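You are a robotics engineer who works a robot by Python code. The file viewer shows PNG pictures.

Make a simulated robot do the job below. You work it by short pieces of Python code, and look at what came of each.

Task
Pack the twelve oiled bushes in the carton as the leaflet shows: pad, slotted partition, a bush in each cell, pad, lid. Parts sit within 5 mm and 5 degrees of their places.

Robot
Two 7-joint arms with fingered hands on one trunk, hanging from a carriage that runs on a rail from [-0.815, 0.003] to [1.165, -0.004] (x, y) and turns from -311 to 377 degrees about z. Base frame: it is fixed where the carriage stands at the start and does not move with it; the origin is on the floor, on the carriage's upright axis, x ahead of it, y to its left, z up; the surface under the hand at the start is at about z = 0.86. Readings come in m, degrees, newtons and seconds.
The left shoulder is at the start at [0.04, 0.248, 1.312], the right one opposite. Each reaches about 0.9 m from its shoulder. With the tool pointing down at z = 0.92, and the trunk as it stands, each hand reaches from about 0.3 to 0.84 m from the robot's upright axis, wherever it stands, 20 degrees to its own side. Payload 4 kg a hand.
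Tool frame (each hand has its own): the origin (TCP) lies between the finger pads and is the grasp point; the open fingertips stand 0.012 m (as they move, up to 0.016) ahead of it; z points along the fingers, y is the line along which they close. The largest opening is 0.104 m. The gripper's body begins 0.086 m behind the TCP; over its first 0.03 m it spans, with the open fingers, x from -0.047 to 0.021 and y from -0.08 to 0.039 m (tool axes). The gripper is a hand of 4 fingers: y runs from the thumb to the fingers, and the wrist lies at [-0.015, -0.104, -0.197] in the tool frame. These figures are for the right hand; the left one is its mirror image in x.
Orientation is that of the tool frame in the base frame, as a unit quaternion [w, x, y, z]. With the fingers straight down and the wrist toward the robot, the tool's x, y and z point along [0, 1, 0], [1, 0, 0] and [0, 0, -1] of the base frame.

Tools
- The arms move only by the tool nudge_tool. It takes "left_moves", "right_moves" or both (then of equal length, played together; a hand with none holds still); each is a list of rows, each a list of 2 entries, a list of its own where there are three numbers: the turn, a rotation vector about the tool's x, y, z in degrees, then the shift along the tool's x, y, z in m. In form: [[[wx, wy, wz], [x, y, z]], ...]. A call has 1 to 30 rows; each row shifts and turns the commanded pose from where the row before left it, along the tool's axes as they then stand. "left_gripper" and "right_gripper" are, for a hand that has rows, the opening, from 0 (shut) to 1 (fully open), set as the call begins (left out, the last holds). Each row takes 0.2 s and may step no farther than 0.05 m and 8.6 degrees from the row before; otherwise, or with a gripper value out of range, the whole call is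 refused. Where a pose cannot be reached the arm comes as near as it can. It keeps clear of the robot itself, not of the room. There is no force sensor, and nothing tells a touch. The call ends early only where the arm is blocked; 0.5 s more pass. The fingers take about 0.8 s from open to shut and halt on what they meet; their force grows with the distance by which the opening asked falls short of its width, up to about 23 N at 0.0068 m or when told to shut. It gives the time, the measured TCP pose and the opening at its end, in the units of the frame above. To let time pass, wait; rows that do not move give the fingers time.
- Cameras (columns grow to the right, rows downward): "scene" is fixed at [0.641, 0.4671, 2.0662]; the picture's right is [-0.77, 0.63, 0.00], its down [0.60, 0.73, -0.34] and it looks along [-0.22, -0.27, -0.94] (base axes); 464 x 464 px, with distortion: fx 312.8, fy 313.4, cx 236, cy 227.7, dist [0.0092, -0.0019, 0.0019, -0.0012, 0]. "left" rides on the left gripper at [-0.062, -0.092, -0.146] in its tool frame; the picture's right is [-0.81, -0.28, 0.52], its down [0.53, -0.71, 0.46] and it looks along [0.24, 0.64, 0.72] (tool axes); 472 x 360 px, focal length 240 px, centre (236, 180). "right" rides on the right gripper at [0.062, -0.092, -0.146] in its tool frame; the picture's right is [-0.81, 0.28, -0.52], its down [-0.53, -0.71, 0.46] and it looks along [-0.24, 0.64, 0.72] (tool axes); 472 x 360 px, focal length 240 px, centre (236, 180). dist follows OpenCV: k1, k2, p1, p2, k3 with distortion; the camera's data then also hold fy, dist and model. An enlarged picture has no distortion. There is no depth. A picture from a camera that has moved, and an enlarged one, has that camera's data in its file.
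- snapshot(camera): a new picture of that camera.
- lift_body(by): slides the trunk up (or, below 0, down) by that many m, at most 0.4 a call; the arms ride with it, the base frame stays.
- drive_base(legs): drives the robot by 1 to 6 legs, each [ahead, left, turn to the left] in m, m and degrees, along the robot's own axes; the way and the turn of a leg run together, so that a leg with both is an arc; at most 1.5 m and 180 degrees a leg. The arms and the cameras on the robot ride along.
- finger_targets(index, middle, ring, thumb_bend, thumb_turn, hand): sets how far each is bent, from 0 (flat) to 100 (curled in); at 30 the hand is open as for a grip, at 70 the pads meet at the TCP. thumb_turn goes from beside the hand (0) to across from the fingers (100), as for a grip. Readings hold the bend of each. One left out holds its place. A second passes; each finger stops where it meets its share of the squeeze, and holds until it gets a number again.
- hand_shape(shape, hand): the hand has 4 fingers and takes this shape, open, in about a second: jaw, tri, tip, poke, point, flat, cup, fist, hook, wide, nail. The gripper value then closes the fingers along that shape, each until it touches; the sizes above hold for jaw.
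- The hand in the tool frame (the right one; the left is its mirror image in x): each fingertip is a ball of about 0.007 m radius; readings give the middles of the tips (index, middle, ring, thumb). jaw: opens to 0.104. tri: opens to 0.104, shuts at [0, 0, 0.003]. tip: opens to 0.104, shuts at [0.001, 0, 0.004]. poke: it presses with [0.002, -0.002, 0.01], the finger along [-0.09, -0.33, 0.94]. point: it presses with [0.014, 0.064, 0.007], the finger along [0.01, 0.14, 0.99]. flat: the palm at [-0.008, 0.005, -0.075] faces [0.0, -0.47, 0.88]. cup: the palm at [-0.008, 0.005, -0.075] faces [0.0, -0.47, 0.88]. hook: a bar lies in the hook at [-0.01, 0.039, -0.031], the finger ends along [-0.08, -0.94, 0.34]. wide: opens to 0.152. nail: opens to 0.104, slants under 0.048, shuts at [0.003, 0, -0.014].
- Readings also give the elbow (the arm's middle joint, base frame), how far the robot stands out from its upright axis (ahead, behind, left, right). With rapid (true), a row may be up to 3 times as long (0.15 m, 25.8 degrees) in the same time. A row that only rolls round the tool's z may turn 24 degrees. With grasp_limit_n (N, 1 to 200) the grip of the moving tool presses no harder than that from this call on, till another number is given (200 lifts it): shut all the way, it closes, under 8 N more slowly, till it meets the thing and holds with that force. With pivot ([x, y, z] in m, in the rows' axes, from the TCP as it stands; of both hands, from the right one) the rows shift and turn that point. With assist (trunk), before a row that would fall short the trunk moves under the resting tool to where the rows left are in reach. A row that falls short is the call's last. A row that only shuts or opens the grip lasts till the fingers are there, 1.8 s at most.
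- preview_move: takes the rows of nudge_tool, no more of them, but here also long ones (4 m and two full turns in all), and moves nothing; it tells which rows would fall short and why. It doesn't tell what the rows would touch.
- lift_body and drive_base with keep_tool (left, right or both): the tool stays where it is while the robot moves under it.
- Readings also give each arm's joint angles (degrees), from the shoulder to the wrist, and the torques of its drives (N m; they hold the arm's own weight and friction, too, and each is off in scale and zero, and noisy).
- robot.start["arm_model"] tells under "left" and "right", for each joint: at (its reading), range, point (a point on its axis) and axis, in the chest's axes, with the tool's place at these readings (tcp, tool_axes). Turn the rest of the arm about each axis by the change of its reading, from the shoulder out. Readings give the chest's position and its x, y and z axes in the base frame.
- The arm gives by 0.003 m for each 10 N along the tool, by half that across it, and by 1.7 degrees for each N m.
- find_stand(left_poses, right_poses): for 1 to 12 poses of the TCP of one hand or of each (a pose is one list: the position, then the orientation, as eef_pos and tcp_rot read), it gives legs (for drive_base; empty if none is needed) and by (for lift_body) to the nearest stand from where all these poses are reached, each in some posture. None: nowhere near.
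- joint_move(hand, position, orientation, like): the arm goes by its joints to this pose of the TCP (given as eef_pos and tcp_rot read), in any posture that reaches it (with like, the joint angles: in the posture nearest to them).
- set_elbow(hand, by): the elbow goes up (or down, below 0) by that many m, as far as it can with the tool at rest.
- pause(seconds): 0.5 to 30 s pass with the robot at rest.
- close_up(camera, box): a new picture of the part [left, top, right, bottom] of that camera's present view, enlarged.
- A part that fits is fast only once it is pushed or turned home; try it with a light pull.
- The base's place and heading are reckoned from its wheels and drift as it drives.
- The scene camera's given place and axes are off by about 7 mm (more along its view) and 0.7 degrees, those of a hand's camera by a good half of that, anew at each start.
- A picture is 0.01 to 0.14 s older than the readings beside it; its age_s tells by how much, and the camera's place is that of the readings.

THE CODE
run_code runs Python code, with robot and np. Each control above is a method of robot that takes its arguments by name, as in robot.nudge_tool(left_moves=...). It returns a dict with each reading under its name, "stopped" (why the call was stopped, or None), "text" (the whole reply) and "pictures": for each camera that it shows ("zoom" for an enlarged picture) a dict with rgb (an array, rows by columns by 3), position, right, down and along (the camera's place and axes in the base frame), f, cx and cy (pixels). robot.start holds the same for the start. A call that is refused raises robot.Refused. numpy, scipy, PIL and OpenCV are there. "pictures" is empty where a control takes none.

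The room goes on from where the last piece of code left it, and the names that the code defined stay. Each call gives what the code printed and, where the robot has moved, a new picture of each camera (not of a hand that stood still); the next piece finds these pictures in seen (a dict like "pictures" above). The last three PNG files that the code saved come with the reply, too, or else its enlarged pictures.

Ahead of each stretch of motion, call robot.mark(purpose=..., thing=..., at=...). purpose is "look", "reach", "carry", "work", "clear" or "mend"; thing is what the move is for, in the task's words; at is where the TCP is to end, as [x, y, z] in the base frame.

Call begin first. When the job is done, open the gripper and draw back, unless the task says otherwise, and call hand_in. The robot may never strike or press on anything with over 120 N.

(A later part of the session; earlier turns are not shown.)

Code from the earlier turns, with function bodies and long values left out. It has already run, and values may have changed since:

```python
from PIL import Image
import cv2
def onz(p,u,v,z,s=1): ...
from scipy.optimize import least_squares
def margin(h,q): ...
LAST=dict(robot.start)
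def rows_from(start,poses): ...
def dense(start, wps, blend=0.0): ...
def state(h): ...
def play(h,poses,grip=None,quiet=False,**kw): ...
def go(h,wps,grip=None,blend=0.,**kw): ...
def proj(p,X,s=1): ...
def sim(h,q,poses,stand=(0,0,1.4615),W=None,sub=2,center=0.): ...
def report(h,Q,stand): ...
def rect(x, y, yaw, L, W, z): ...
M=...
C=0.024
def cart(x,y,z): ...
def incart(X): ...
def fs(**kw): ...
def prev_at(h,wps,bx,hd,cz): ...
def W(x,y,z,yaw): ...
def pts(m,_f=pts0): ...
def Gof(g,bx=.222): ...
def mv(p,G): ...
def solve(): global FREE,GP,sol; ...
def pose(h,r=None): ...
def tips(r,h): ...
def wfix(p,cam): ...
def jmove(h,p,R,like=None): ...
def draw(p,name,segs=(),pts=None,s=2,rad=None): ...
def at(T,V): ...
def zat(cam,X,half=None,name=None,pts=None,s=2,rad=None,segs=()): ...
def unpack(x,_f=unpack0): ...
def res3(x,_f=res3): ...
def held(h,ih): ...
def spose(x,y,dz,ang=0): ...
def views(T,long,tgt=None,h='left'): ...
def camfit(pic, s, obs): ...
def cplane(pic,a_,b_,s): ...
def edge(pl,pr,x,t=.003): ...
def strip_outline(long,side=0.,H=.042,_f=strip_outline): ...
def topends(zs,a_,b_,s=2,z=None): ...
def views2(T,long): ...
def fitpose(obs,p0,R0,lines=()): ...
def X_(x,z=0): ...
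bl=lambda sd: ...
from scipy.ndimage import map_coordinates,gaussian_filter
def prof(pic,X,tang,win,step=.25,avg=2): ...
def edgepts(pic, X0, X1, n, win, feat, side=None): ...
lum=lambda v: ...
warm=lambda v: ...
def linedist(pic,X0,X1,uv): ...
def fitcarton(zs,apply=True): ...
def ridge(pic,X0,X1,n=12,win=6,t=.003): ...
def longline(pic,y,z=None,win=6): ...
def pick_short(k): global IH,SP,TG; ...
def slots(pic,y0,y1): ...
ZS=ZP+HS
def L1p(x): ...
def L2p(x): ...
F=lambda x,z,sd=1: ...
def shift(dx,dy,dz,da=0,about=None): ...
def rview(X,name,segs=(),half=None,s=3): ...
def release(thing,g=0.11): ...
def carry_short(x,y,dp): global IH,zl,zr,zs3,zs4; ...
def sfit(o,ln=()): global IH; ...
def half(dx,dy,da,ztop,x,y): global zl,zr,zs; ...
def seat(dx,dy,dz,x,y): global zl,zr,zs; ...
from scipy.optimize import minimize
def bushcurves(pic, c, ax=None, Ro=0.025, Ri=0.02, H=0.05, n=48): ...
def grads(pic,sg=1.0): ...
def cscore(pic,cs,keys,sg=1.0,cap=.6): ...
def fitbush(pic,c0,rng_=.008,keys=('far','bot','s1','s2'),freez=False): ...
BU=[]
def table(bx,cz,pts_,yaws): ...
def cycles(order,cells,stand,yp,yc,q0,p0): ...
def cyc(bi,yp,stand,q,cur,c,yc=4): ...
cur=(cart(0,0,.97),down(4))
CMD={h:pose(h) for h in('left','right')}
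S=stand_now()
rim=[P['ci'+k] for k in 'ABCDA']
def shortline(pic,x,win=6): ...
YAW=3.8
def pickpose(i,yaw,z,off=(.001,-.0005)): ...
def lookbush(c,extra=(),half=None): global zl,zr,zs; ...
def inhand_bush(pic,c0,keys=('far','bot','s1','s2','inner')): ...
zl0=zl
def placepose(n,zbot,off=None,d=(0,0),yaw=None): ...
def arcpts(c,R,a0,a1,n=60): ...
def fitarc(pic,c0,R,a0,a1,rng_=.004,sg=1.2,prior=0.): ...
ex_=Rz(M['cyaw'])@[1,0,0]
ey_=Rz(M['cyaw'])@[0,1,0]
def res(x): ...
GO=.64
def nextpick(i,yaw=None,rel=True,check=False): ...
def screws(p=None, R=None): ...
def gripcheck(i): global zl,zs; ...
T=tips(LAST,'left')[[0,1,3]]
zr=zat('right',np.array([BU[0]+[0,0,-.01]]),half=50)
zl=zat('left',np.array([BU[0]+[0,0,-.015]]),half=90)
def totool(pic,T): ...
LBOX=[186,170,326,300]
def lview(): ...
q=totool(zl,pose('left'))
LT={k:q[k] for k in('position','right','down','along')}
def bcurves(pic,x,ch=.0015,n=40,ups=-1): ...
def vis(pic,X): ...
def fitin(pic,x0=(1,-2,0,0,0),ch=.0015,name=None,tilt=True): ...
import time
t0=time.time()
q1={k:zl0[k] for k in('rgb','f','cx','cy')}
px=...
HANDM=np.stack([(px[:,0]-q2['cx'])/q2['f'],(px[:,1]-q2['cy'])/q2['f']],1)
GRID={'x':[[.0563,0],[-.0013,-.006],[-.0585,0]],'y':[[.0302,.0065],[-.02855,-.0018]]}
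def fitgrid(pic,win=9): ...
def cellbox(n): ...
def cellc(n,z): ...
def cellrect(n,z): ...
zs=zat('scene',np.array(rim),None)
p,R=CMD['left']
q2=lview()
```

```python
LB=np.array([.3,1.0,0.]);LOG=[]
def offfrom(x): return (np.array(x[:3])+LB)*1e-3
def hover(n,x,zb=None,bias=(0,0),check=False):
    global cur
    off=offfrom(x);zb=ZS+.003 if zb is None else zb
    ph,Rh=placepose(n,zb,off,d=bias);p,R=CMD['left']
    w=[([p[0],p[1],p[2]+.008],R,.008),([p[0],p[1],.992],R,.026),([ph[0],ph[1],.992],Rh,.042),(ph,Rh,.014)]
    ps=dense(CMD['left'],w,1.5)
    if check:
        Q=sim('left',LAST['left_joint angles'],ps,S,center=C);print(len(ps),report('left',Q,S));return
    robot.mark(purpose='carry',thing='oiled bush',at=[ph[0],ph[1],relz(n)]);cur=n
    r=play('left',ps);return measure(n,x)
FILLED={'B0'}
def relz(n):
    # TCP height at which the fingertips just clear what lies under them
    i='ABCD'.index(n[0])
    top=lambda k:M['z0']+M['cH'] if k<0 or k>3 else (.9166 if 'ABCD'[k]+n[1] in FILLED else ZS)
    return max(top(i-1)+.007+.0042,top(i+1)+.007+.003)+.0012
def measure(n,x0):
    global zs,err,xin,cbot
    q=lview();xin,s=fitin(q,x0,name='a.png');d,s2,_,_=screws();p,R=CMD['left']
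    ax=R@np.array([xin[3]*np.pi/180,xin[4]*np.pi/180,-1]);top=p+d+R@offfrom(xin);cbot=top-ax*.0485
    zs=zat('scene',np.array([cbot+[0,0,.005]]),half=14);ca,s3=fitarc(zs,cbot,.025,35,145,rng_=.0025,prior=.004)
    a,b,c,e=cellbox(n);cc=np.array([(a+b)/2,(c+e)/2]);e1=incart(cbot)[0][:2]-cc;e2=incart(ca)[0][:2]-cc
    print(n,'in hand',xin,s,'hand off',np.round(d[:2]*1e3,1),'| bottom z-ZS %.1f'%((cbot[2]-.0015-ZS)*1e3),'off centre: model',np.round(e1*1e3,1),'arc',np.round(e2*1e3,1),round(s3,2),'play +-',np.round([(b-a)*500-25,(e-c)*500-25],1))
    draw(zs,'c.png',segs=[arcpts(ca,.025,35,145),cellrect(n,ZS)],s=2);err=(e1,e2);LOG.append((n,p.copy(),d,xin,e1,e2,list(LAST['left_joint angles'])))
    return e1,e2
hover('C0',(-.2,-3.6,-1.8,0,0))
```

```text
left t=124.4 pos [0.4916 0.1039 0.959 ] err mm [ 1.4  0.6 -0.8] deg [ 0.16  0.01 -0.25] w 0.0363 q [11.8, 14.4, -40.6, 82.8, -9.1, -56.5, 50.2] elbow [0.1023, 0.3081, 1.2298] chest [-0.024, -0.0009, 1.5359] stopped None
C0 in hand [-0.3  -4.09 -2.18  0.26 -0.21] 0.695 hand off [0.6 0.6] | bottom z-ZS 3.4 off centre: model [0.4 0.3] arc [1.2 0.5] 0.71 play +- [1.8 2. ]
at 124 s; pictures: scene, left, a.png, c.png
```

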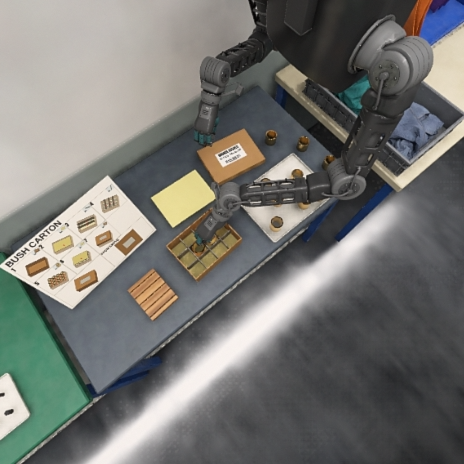

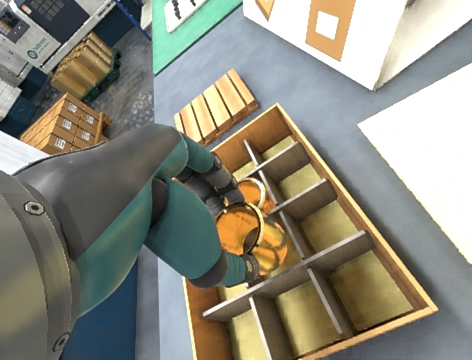

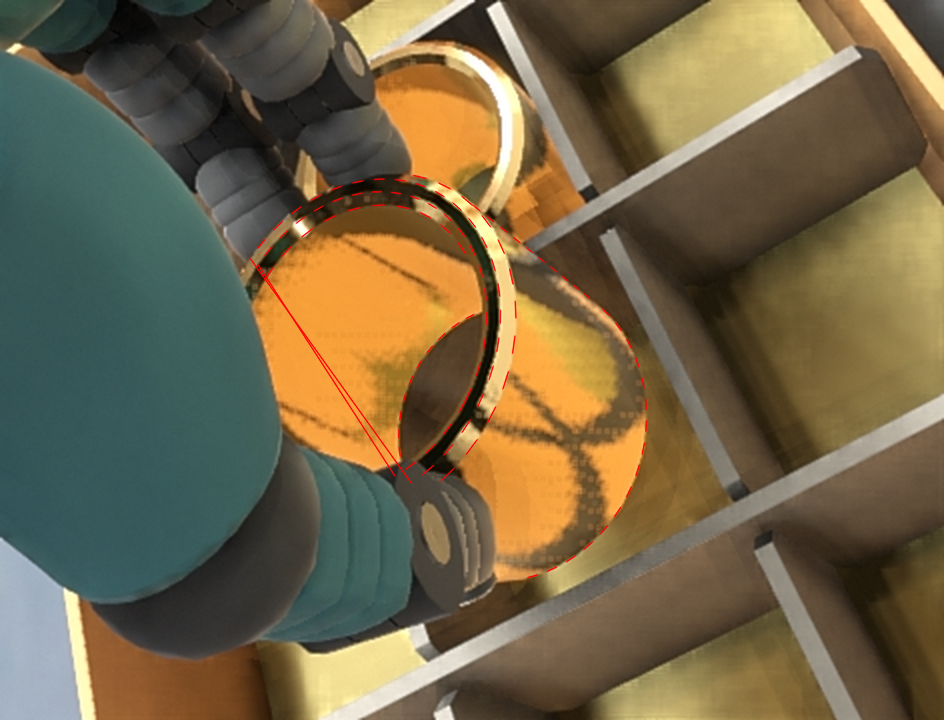

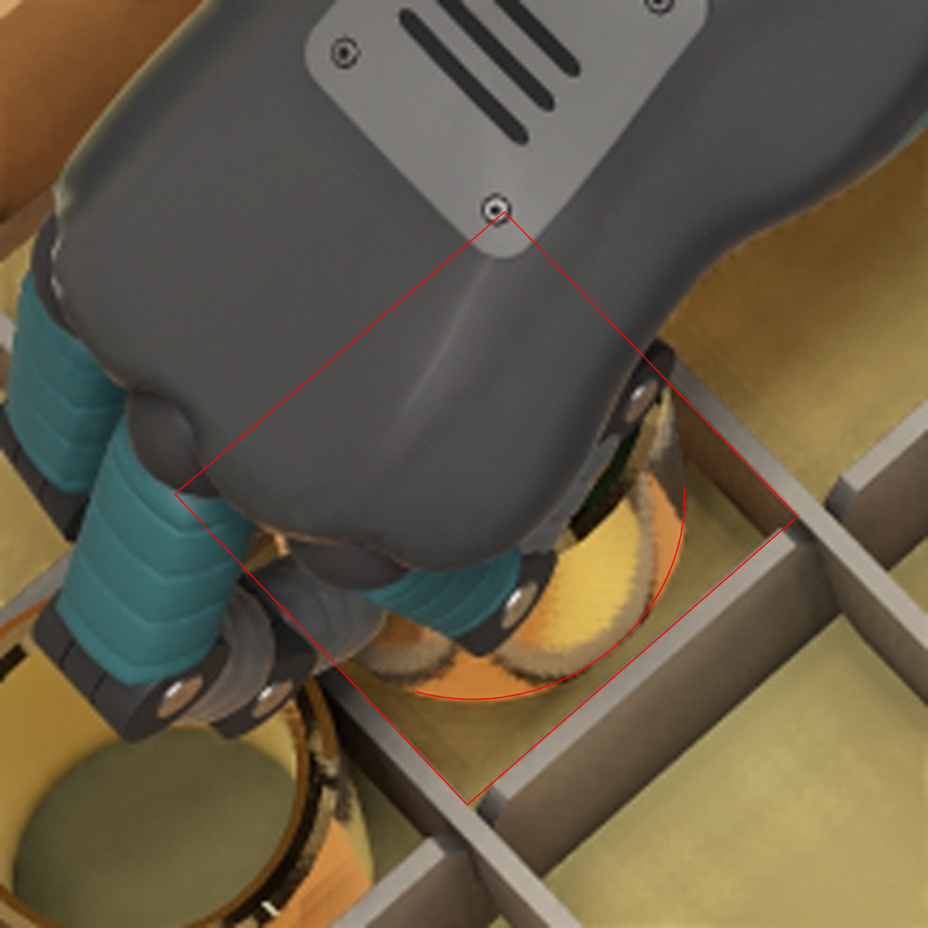

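```python
LB=np.array([.5,1.7,0.])
def lower(corr):
    p,R=CMD['left'];p1=p+corr[0]*1e-3*ex_+corr[1]*1e-3*ey_+[0,0,-.0015];p2=p1.copy();p2[2]=relz(cur)
    r=go('left',[(p1,R,.003),(p1+[0,0,-.007],R,.005),(p2,R,.011)],blend=.5)
    if r['stopped']:return False
    q=lview();x,s=fitin(q,xin,name='b.png',tilt=False);d,_,_,_=screws();print('lowered: in hand',x,s,'hand off',np.round(d[:2]*1e3,1))
    ok=abs(x[2]-xin[2])<1.8 and np.abs(x[:2]-xin[:2]).max()<2.5 and s>.45
    if ok:FILLED.add(cur)
    return ok
def grabnext(i,yaw=None,dz=-.003):
    global xin,zs
    yaw=YAW if yaw is None else yaw
    pg,Rg=pickpose(i,yaw,BU[i][2]+dz,off=(.0005,-.0002));p,R=CMD['left'];zt=.972
    w=[([p[0],p[1],zt],R,.022),([pg[0],pg[1],zt],Rg,.045),([pg[0],pg[1],pg[2]+.018],Rg,.022),(pg,Rg,.011)]
    release('oiled bush',GO)
    robot.mark(purpose='reach',thing='oiled bush',at=pg.tolist())
    r=play('left',dense(CMD['left'],w,1.5))
    if r['stopped']:return False
    play('left',[CMD['left']],grip=0,quiet=True)
    return checkgrip()
def checkgrip():
    global xin,zs
    xin,s=fitin(lview(),(0,-3,-2.5,0,0),name='a.png');print('gripped',xin,s,'w',LAST['left_gripper_width'])
    zs=zat('scene',np.array(rim),None);fitcarton(zs);fitgrid(zs);fitgrid(zs,5);draw(zs,'b.png',segs=[rect(M['cx'],M['cy'],M['cyaw'],.225,.168,M['z0']+M['cH'])[[0,1,2,3,0]]],s=2)
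    return s>.5 and xin[2]<-1.3 and abs(xin[0])<2.5 and abs(xin[3:]).max()<2 and .03<LAST['left_gripper_width']<.05
if lower((-.9,-.4)) and grabnext(2):
    hover('B-',(xin[0],-3.3,xin[2],0,0),bias=(-.0003,.0008))
```

```text
left t=125.8 pos [0.4902 0.1027 0.9296] err mm [ 0.9 -0.1  0.6] deg [ 0.16  0.01 -0.25] w 0.0365 q [12.0, 12.7, -40.8, 76.7, -11.2, -51.8, 51.8] elbow [0.1065, 0.2983, 1.2285] chest [-0.024, -0.0008, 1.5359] stopped None
lowered: in hand [ 0.18 -3.75 -1.76  0.    0.  ] 0.661 hand off [0.5 0.4]
left t=130.5 pos [0.166  0.0613 0.9096] err mm [ 0.7 -0.6 -1. ] deg [ 0.16  0.01 -0.25] w 0.0685 q [-25.7, 22.4, -53.3, 103.7, -47.3, -58.7, 79.3] elbow [-0.1014, 0.3488, 1.2483] chest [-0.0239, -0.0009, 1.5359] stopped None
gripped [ 0.88 -3.94 -4.24 -0.12 -0.12] 0.671 w 0.0429
carton [0.5147 0.1051 3.7715 0.2279 0.1711] shift mm [0.05 0.11] n [30, 30, 30, 30] rms 0.03
x 57.0 -0.6 (48/48); x -0.0 -0.1 (46/46); x -56.6 -0.4 (40/45); y 27.9 0.7 (64/64); y -29.0 0.6 (57/57); 
x 57.0 -0.6 (48/48); x -0.0 -0.1 (46/48); x -56.6 -0.4 (44/45); y 27.9 0.7 (64/64); y -29.0 0.6 (61/64); 
left t=135.9 pos [0.5486 0.0502 0.9556] err mm [ 0.2  0.8 -1.7] deg [ 0.16  0.01 -0.25] w 0.0371 q [23.1, 4.2, -43.2, 64.2, -10.0, -53.2, 51.9] elbow [0.1643, 0.2512, 1.2506] chest [-0.0241, -0.0008, 1.5362] stopped None
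B- in hand [ 1.37 -3.27 -3.98  1.19 -0.19] 0.685 hand off [0.6 0.8] | bottom z-ZS 2.7 off centre: model [0.5 1.1] arc [0.6 1.7] 0.76 play +- [2.2 1.8]
at 136 s; pictures: scene, left, b.png, a.png, c.png
```

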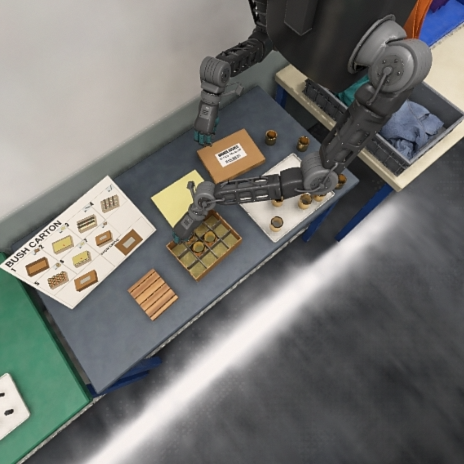

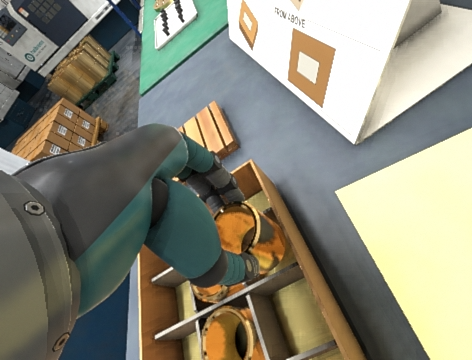

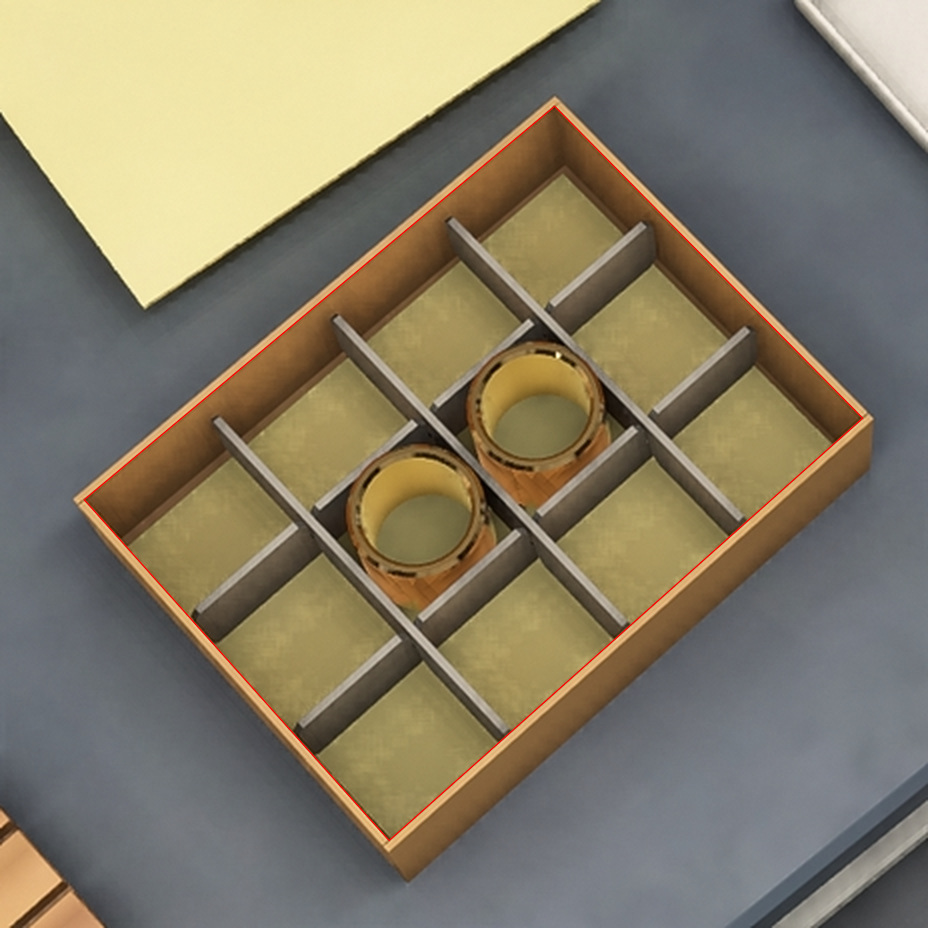

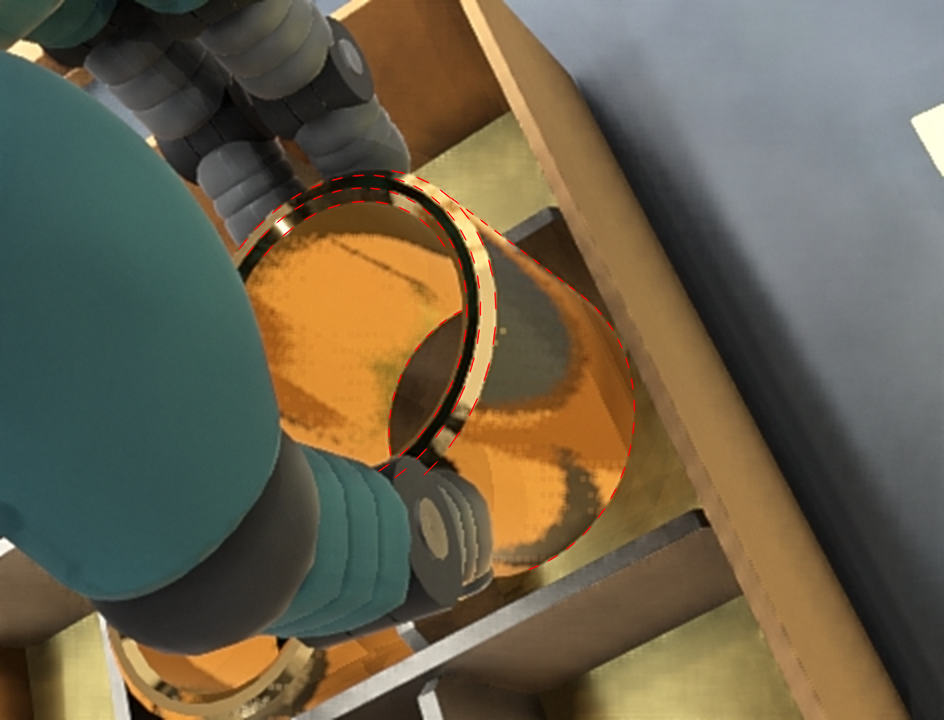

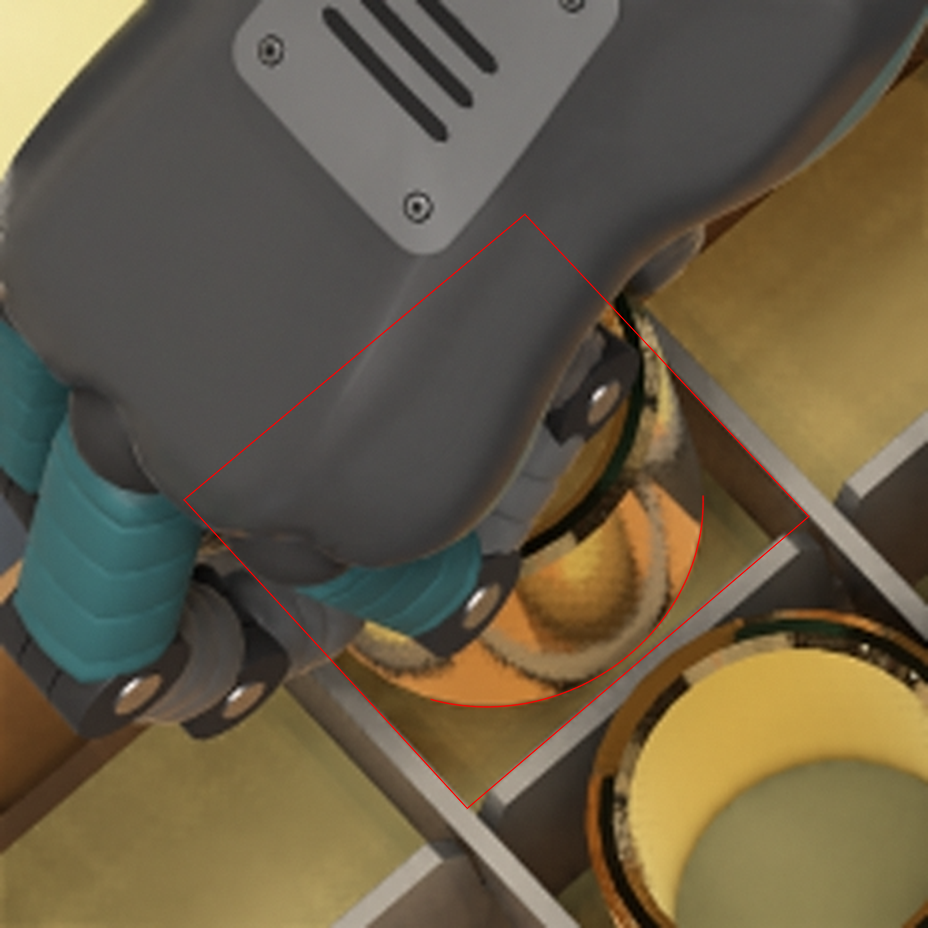

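```python
def biasfor(n):
    b=np.array([-.0006,-.0010])
    b+=[{'A':-.0005,'D':.0005}.get(n[0],0),{'+':-.0005,'-':.0005}.get(n[1],0)];return b
def cycle(corr,i,n,yaw=None):
    if not lower(corr):print('CHECK lowering');return
    if not grabnext(i,yaw,dz=-.002 if BU[i][2]>.912 else -.0034):print('CHECK grip');return
    hover(n,(xin[0]+.2,.5*xin[1]-1.7,xin[2],0,0),bias=biasfor(n))
cycle((-.5,-1.2),3,'B+')
```

```text
left t=137.5 pos [0.5492 0.0489 0.9211] err mm [1.2 0.7 0.1] deg [ 0.08 -0.08 -0.25] w 0.0371 q [24.2, 1.5, -43.4, 55.0, -12.7, -46.8, 54.6] elbow [0.1694, 0.2369, 1.251] chest [-0.024, -0.0008, 1.5362] stopped None
lowered: in hand [ 1.48 -3.17 -3.9   0.    0.  ] 0.561 hand off [0.9 0.7]
left t=142.8 pos [0.1661 0.1395 0.9128] err mm [ 0.1 -0.6  1.2] deg [ 0.08 -0.08 -0.25] w 0.0656 q [-29.4, 33.5, -47.8, 109.5, -43.2, -53.6, 81.6] elbow [-0.1059, 0.4085, 1.2796] chest [-0.0239, -0.0008, 1.5361] stopped None
gripped [ 0.45 -2.72 -3.38 -0.02 -0.3 ] 0.594 w 0.0384
carton [0.5148 0.1051 3.7766 0.2279 0.1711] shift mm [0.03 0.01] n [30, 30, 30, 30] rms 0.03
x 58.1 -3.1 (48/48); x 0.4 -1.6 (39/40); x -56.6 -1.7 (41/45); y 27.8 0.8 (64/64); y -29.0 0.6 (58/59); 
x 58.1 -3.1 (48/48); x 0.4 -1.6 (43/45); x -56.6 -1.7 (44/45); y 27.8 0.8 (64/64); y -29.0 0.6 (59/62); 
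left t=148.5 pos [0.5393 0.1613 0.9584] err mm [-0.5  0.3  0.2] deg [ 0.16  0.01 -0.25] w 0.0379 q [18.8, 19.1, -40.7, 75.5, 0.5, -51.0, 46.6] elbow [0.1362, 0.335, 1.2476] chest [-0.024, -0.0008, 1.5364] stopped None
B+ in hand [ 0.77 -2.77 -2.46  0.   -0.44] 0.679 hand off [0. 1.] | bottom z-ZS 2.1 off centre: model [ 0.1 -0.4] arc [-0.2 -0.3] 0.79 play +- [1.9 2.2]
at 149 s; pictures: scene, left, b.png, a.png, c.png
```

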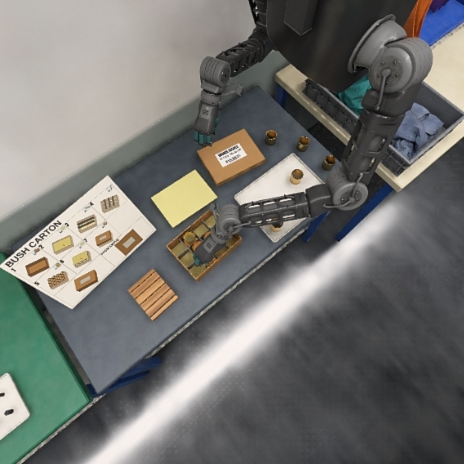

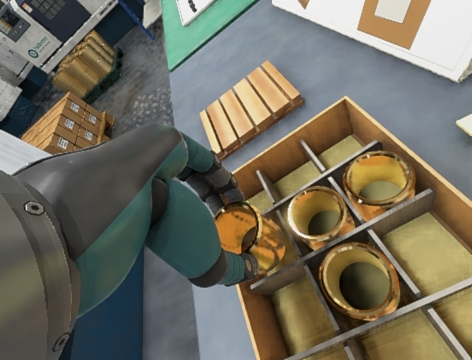

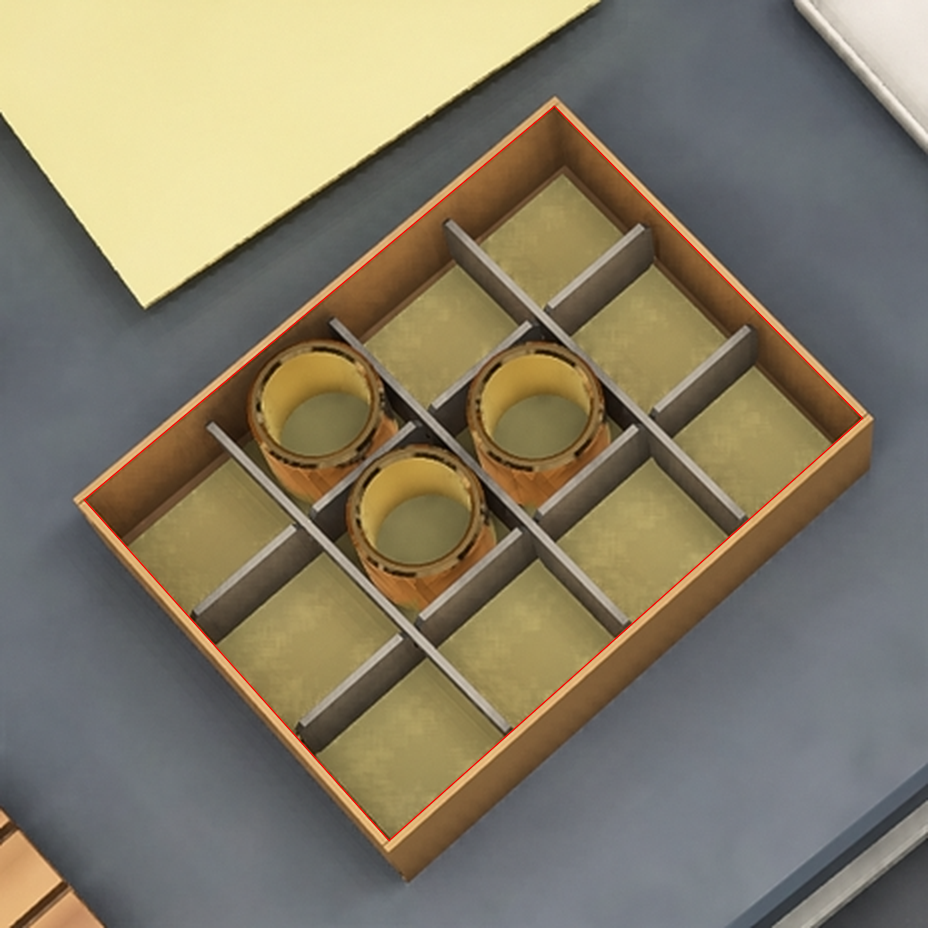

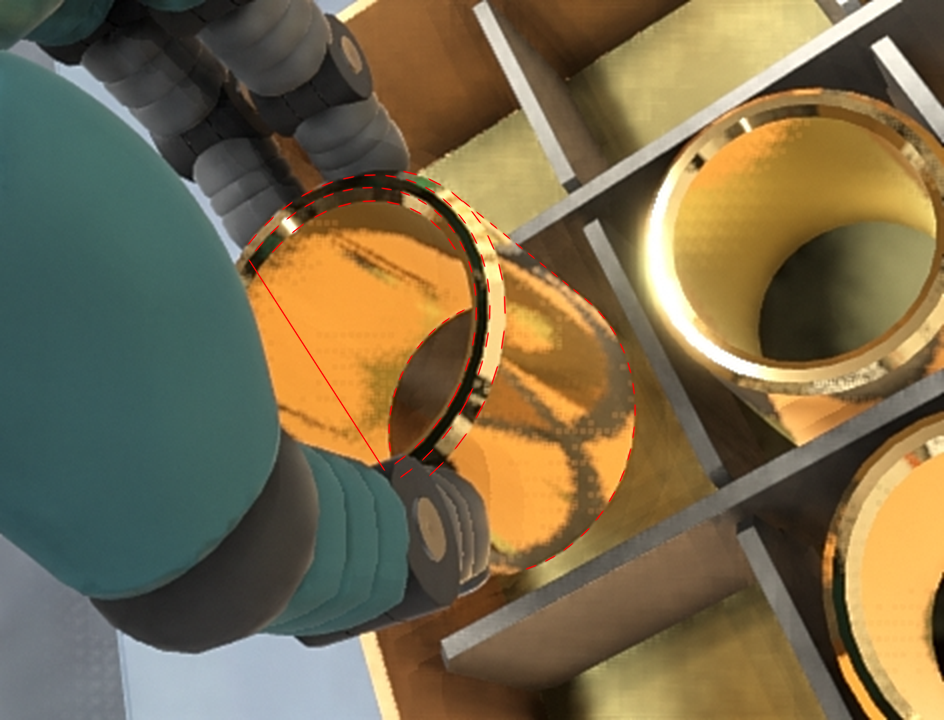

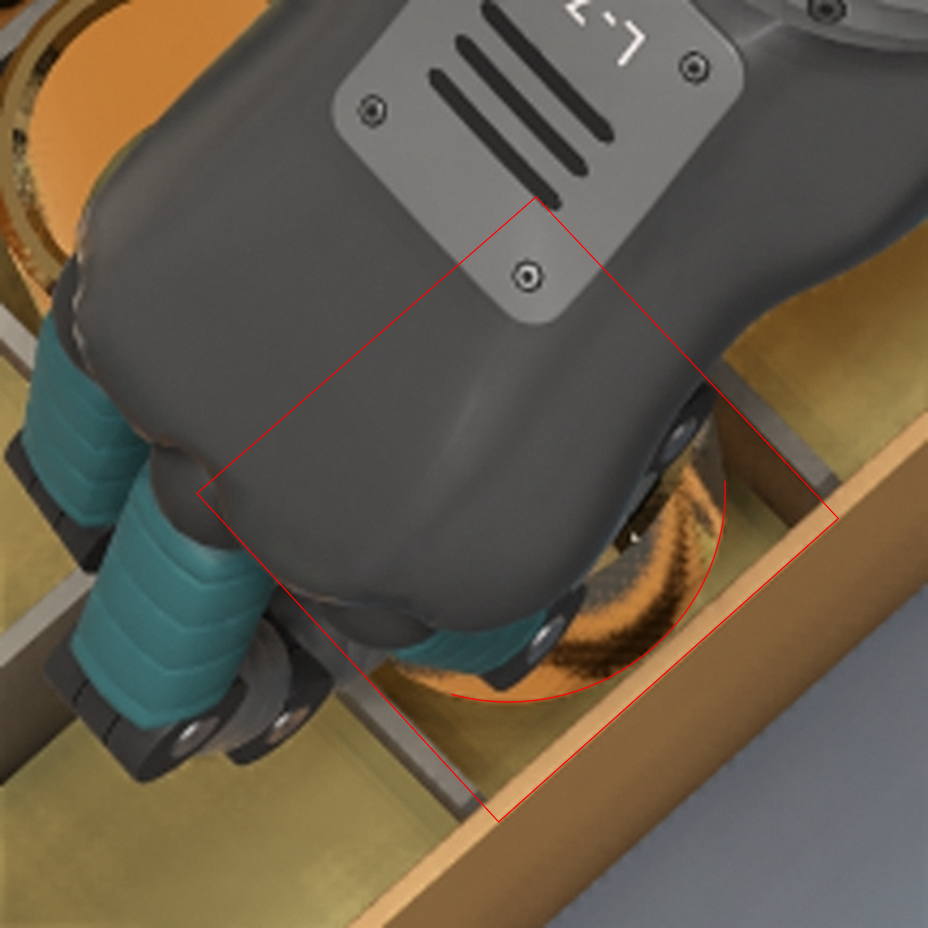

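```python
def relz(n):
    i='ABCD'.index(n[0])
    top=lambda k:M['z0']+M['cH'] if k<0 or k>3 else (.9166 if 'ABCD'[k]+n[1] in FILLED else ZS)
    return max(top(i-1)+.007+.0042,top(i+1)+.007+.003)+.0026
cycle((0,.3),5,'A0')
```

```text
left t=150.0 pos [0.5397 0.1613 0.9225] err mm [-0.1  0.   0.1] deg [ 0.16  0.01 -0.25] w 0.0379 q [19.1, 16.5, -41.1, 67.6, -2.0, -45.2, 47.8] elbow [0.1403, 0.3203, 1.2445] chest [-0.024, -0.0009, 1.5364] stopped None
lowered: in hand [ 0.37 -3.68 -3.92  0.    0.  ] 0.632 hand off [-0.6  1. ]
left t=154.8 pos [0.2449 0.2183 0.9118] err mm [1.3 0.8 0.2] deg [ 0.08  0.08 -0.25] w 0.0668 q [-26.4, 38.8, -36.5, 108.5, -27.4, -45.3, 72.2] elbow [-0.0811, 0.4392, 1.2903] chest [-0.0239, -0.0008, 1.5365] stopped None
gripped [ 0.1  -2.45 -2.42 -0.15 -0.09] 0.585 w 0.0381
carton [0.5148 0.1051 3.7737 0.2279 0.1711] shift mm [0.01 0.  ] n [30, 30, 30, 30] rms 0.04
x 58.0 -3.1 (48/48); x 0.3 -1.7 (26/30); x -56.6 -1.7 (41/45); y 27.9 0.8 (64/64); y -29.0 0.6 (58/60); 
x 58.0 -3.1 (48/48); x 0.3 -1.6 (43/46); x -56.6 -1.7 (44/45); y 27.9 0.8 (64/64); y -29.0 0.6 (58/61); 
left t=160.6 pos [0.6017 0.1096 0.9596] err mm [0.9 0.6 0.5] deg [ 0.08  0.08 -0.25] w 0.0369 q [30.0, 7.3, -41.6, 55.8, -1.1, -47.3, 45.5] elbow [0.2012, 0.2701, 1.266] chest [-0.0241, -0.0009, 1.5359] stopped None
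A0 in hand [ 1.3  -2.57 -2.12 -0.13 -0.05] 0.713 hand off [1.1 1.1] | bottom z-ZS 2.7 off centre: model [0.5 1.2] arc [0.3 1.2] 0.71 play +- [1.5 2. ]
at 161 s; pictures: scene, left, b.png, a.png, c.png
```

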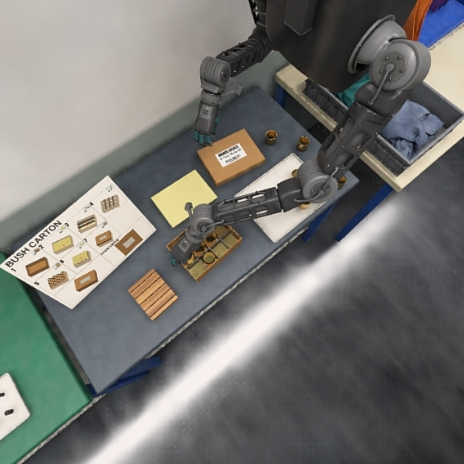

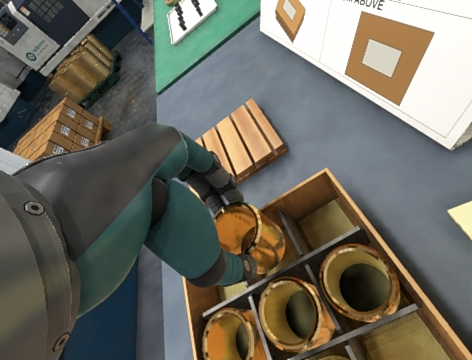

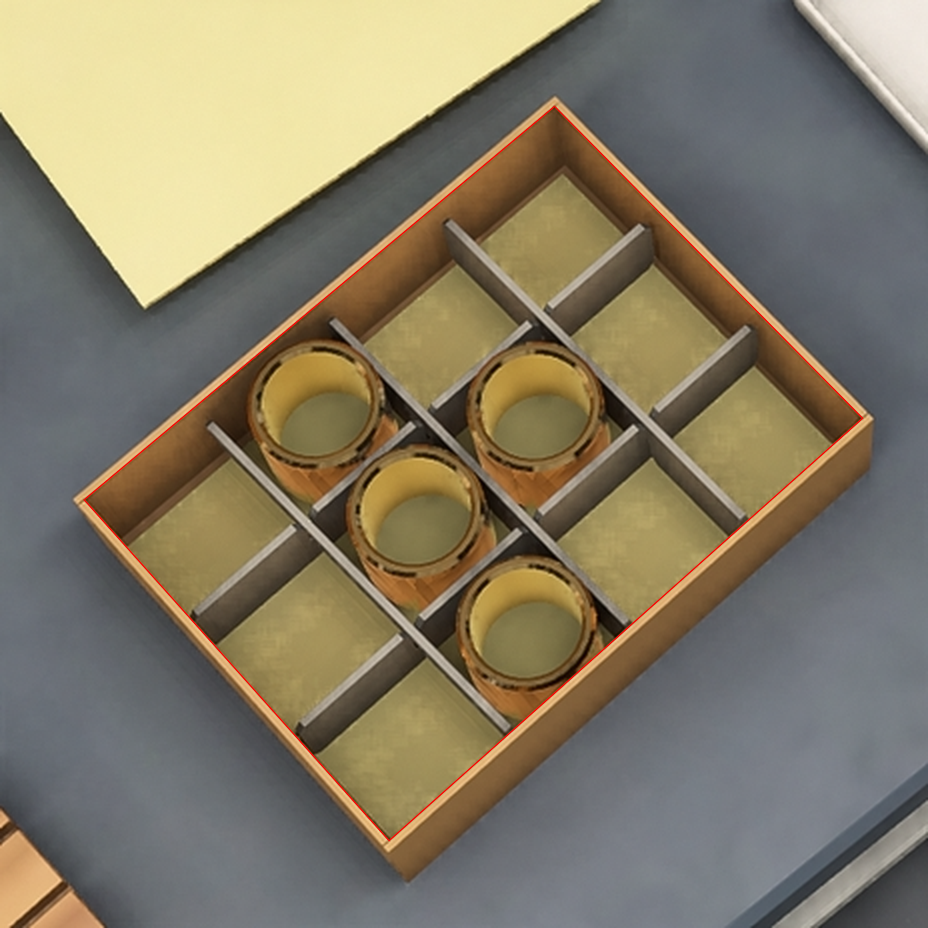

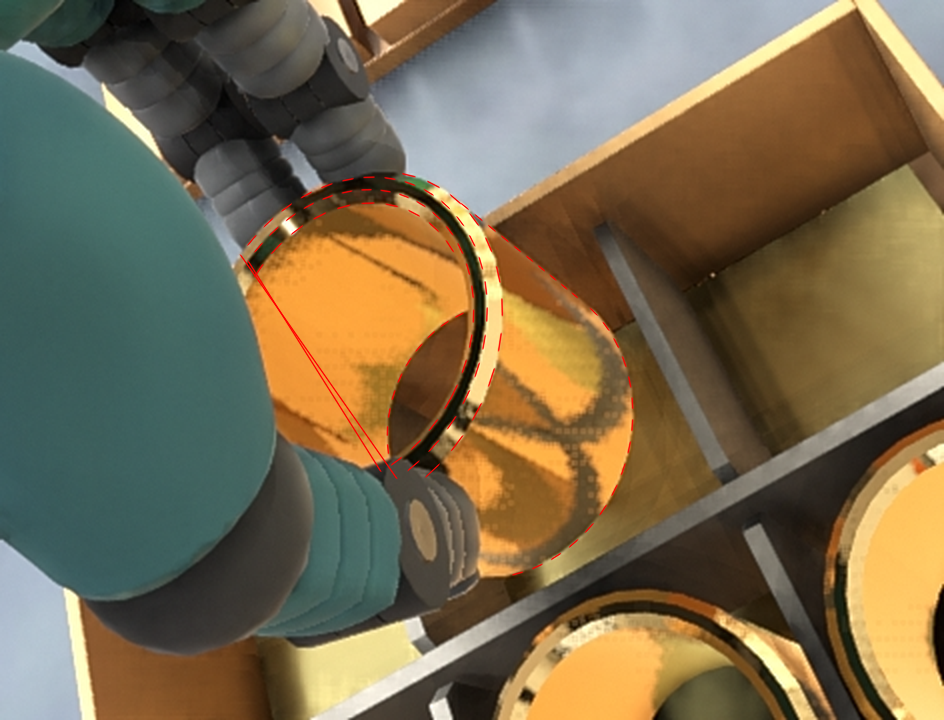

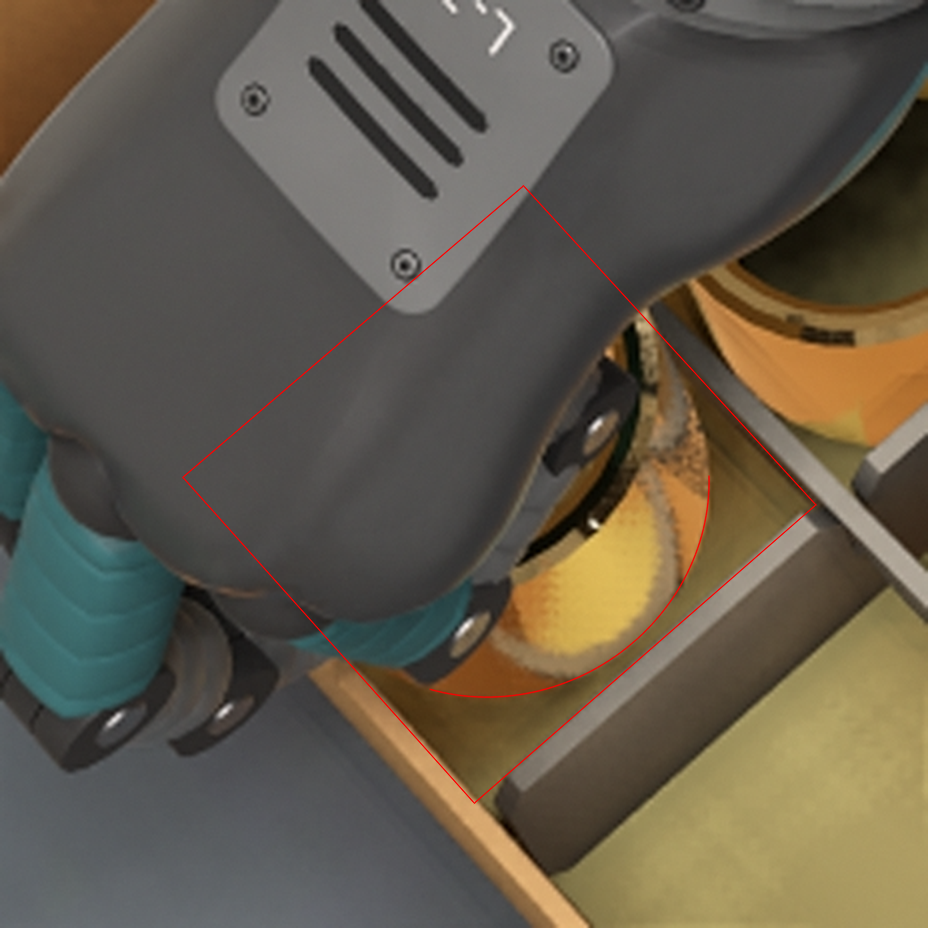

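```python
qn=np.array(LAST['left_joint angles'])
for bi in (11,4,10,6,7,8,9):
    out=[]
    for yp in (-90,-70,-45,-20,3.8,30):
        Q,ps=cyc(bi,yp,S,qn,CMD['left'],cart(0,0,0));out.append('%3d/%3d/%2d'%(min(margin('left',q) for q in Q),np.abs(np.diff(Q,axis=0)).max(1).sum(),np.abs(np.diff(Q,axis=0)).max()))
    print('%2d'%bi,np.round(BU[bi][:2],2),' '.join(out))
for bi in (11,10,9,8,6):
  for yp in (-60,3.8):
    pg,Rg=pickpose(bi,yp,.972);ps=dense(CMD['left'],[(np.r_[CMD['left'][0][:2],.972],None,.03),(pg,Rg,.045),(pg-[0,0,.06],Rg,.03),(pg+[0,0,.02],Rg,.04)])
    print(bi,yp,robot.preview_move(left_moves=rows_from(CMD['left'],ps))['text'].split('\n')[0][:400])
```

```text
11 [0.09 0.22]  18/219/14  16/159/10  13/183/10   8/191/10  10/184/10  13/176/10
 4 [0.03 0.11]  15/166/10  14/137/10  15/164/10  16/178/10  19/173/10  19/166/10
10 [0.01 0.23]  16/193/10  12/191/10   0/229/13   0/226/12   1/207/10   4/198/10
 6 [-0.01 -0.1 ]  26/147/ 9  27/140/ 9  28/144/ 9  31/160/ 9  25/163/ 8  16/172/ 8
 7 [-0.1   0.01]  18/163/10  18/169/10  20/200/10  20/206/10  19/200/ 9  18/200/ 9
 8 [-0.12  0.15]  14/180/10   4/225/10   5/256/11   7/245/10   7/228/10   6/222/10
 9 [-0.09  0.24]   3/223/13   0/310/32   0/282/18   0/261/11   0/242/10   0/234/10
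11 -60 every row is in reach
11 3.8 every row is in reach
10 -60 every row is in reach
10 3.8 every row is in reach
9 -60 every row is in reach
9 3.8 every row is in reach
8 -60 every row is in reach
8 3.8 every row is in reach
6 -60 every row is in reach
6 3.8 every row is in reach
at 161 s; pictures: scene
```

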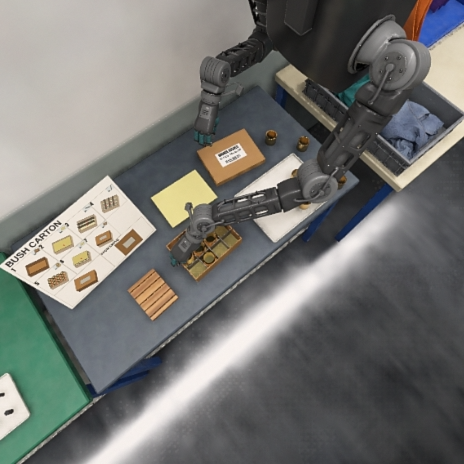

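```python
def lower(corr,lean=(0,0)):
    p,R=CMD['left'];p1=p+corr[0]*1e-3*ex_+corr[1]*1e-3*ey_+[0,0,-.0012];p2=p1+lean[0]*1e-3*ex_+lean[1]*1e-3*ey_;p2[2]=relz(cur)
    r=go('left',[(p1,R,.003),(p1+[0,0,-.007],R,.005),(p2,R,.010)],blend=.5)
    if r['stopped']:return False
    q=lview();x,s=fitin(q,xin,name='b.png',tilt=False);d,_,_,_=screws();print('lowered: in hand',x,s,'hand off',np.round(d[:2]*1e3,1))
    ok=abs(x[2]-xin[2])<2.0 and np.abs(x[:2]-xin[:2]).max()<2.5 and s>.45
    if ok:FILLED.add(cur)
    return ok
def cycle(corr,i,n,yaw=None,lean=(0,0)):
    if not lower(corr,lean):print('CHECK lowering');return
    if not grabnext(i,yaw,dz=-.0022 if BU[i][2]>.912 else -.0034):print('CHECK grip');return
    hover(n,(.5*xin[0]+.6,.5*xin[1]-1.5,xin[2],0,0),bias=biasfor(n))
cycle((-.4,-1.1),11,'A+',yaw=25,lean=(-2.5,0))
```

```text
left t=162.2 pos [0.5991 0.1069 0.9337] err mm [ 1.1 -0.8 -0.5] deg [ 0.08  0.08 -0.25] w 0.0369 q [30.6, 5.1, -41.8, 49.2, -3.0, -42.6, 47.1] elbow [0.201, 0.2563, 1.2701] chest [-0.024, -0.0009, 1.5359] stopped None
lowered: in hand [ 1.28 -2.23 -1.55  0.    0.  ] 0.671 hand off [0.7 1.2]
left t=167.9 pos [0.0882 0.2192 0.9114] err mm [0.3 1.  0. ] deg [0.32 0.07 0.05] w 0.0672 q [-44.5, 36.4, -40.7, 111.3, -52.9, -60.0, 105.6] elbow [-0.1641, 0.4229, 1.3261] chest [-0.0239, -0.0008, 1.5364] stopped None
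gripped [ 0.28 -3.23 -2.41  0.1  -0.1 ] 0.651 w 0.0431
carton [0.5148 0.1051 3.7725 0.2279 0.1711] shift mm [ 0.01 -0.  ] n [30, 30, 30, 30] rms 0.04
x 56.0 -1.6 (45/47); x -0.4 -1.7 (29/42); x -57.5 -1.6 (42/45); y 27.6 0.5 (64/64); y -29.8 -0.4 (51/53); 
x 56.0 -1.5 (46/47); x -0.4 -1.7 (45/47); x -57.5 -1.6 (48/48); y 27.6 0.5 (64/64); y -29.8 -0.4 (57/58); 
left t=173.8 pos [0.5976 0.1637 0.9575] err mm [ 1.7 -0.9 -1.6] deg [-0.17  0.16 -0.08] w 0.0375 q [27.9, 14.1, -40.8, 60.5, 4.6, -46.0, 42.2] elbow [0.1836, 0.3039, 1.2663] chest [-0.024, -0.0009, 1.5363] stopped None
A+ in hand [ 0.88 -2.99 -2.01  1.56 -0.15] 0.694 hand off [1.1 0.7] | bottom z-ZS 2.6 off centre: model [ 0.3 -2. ] arc [-0.6 -2.8] 0.7 play +- [2.9 2.2]
at 174 s; pictures: scene, left, b.png, a.png, c.png
```

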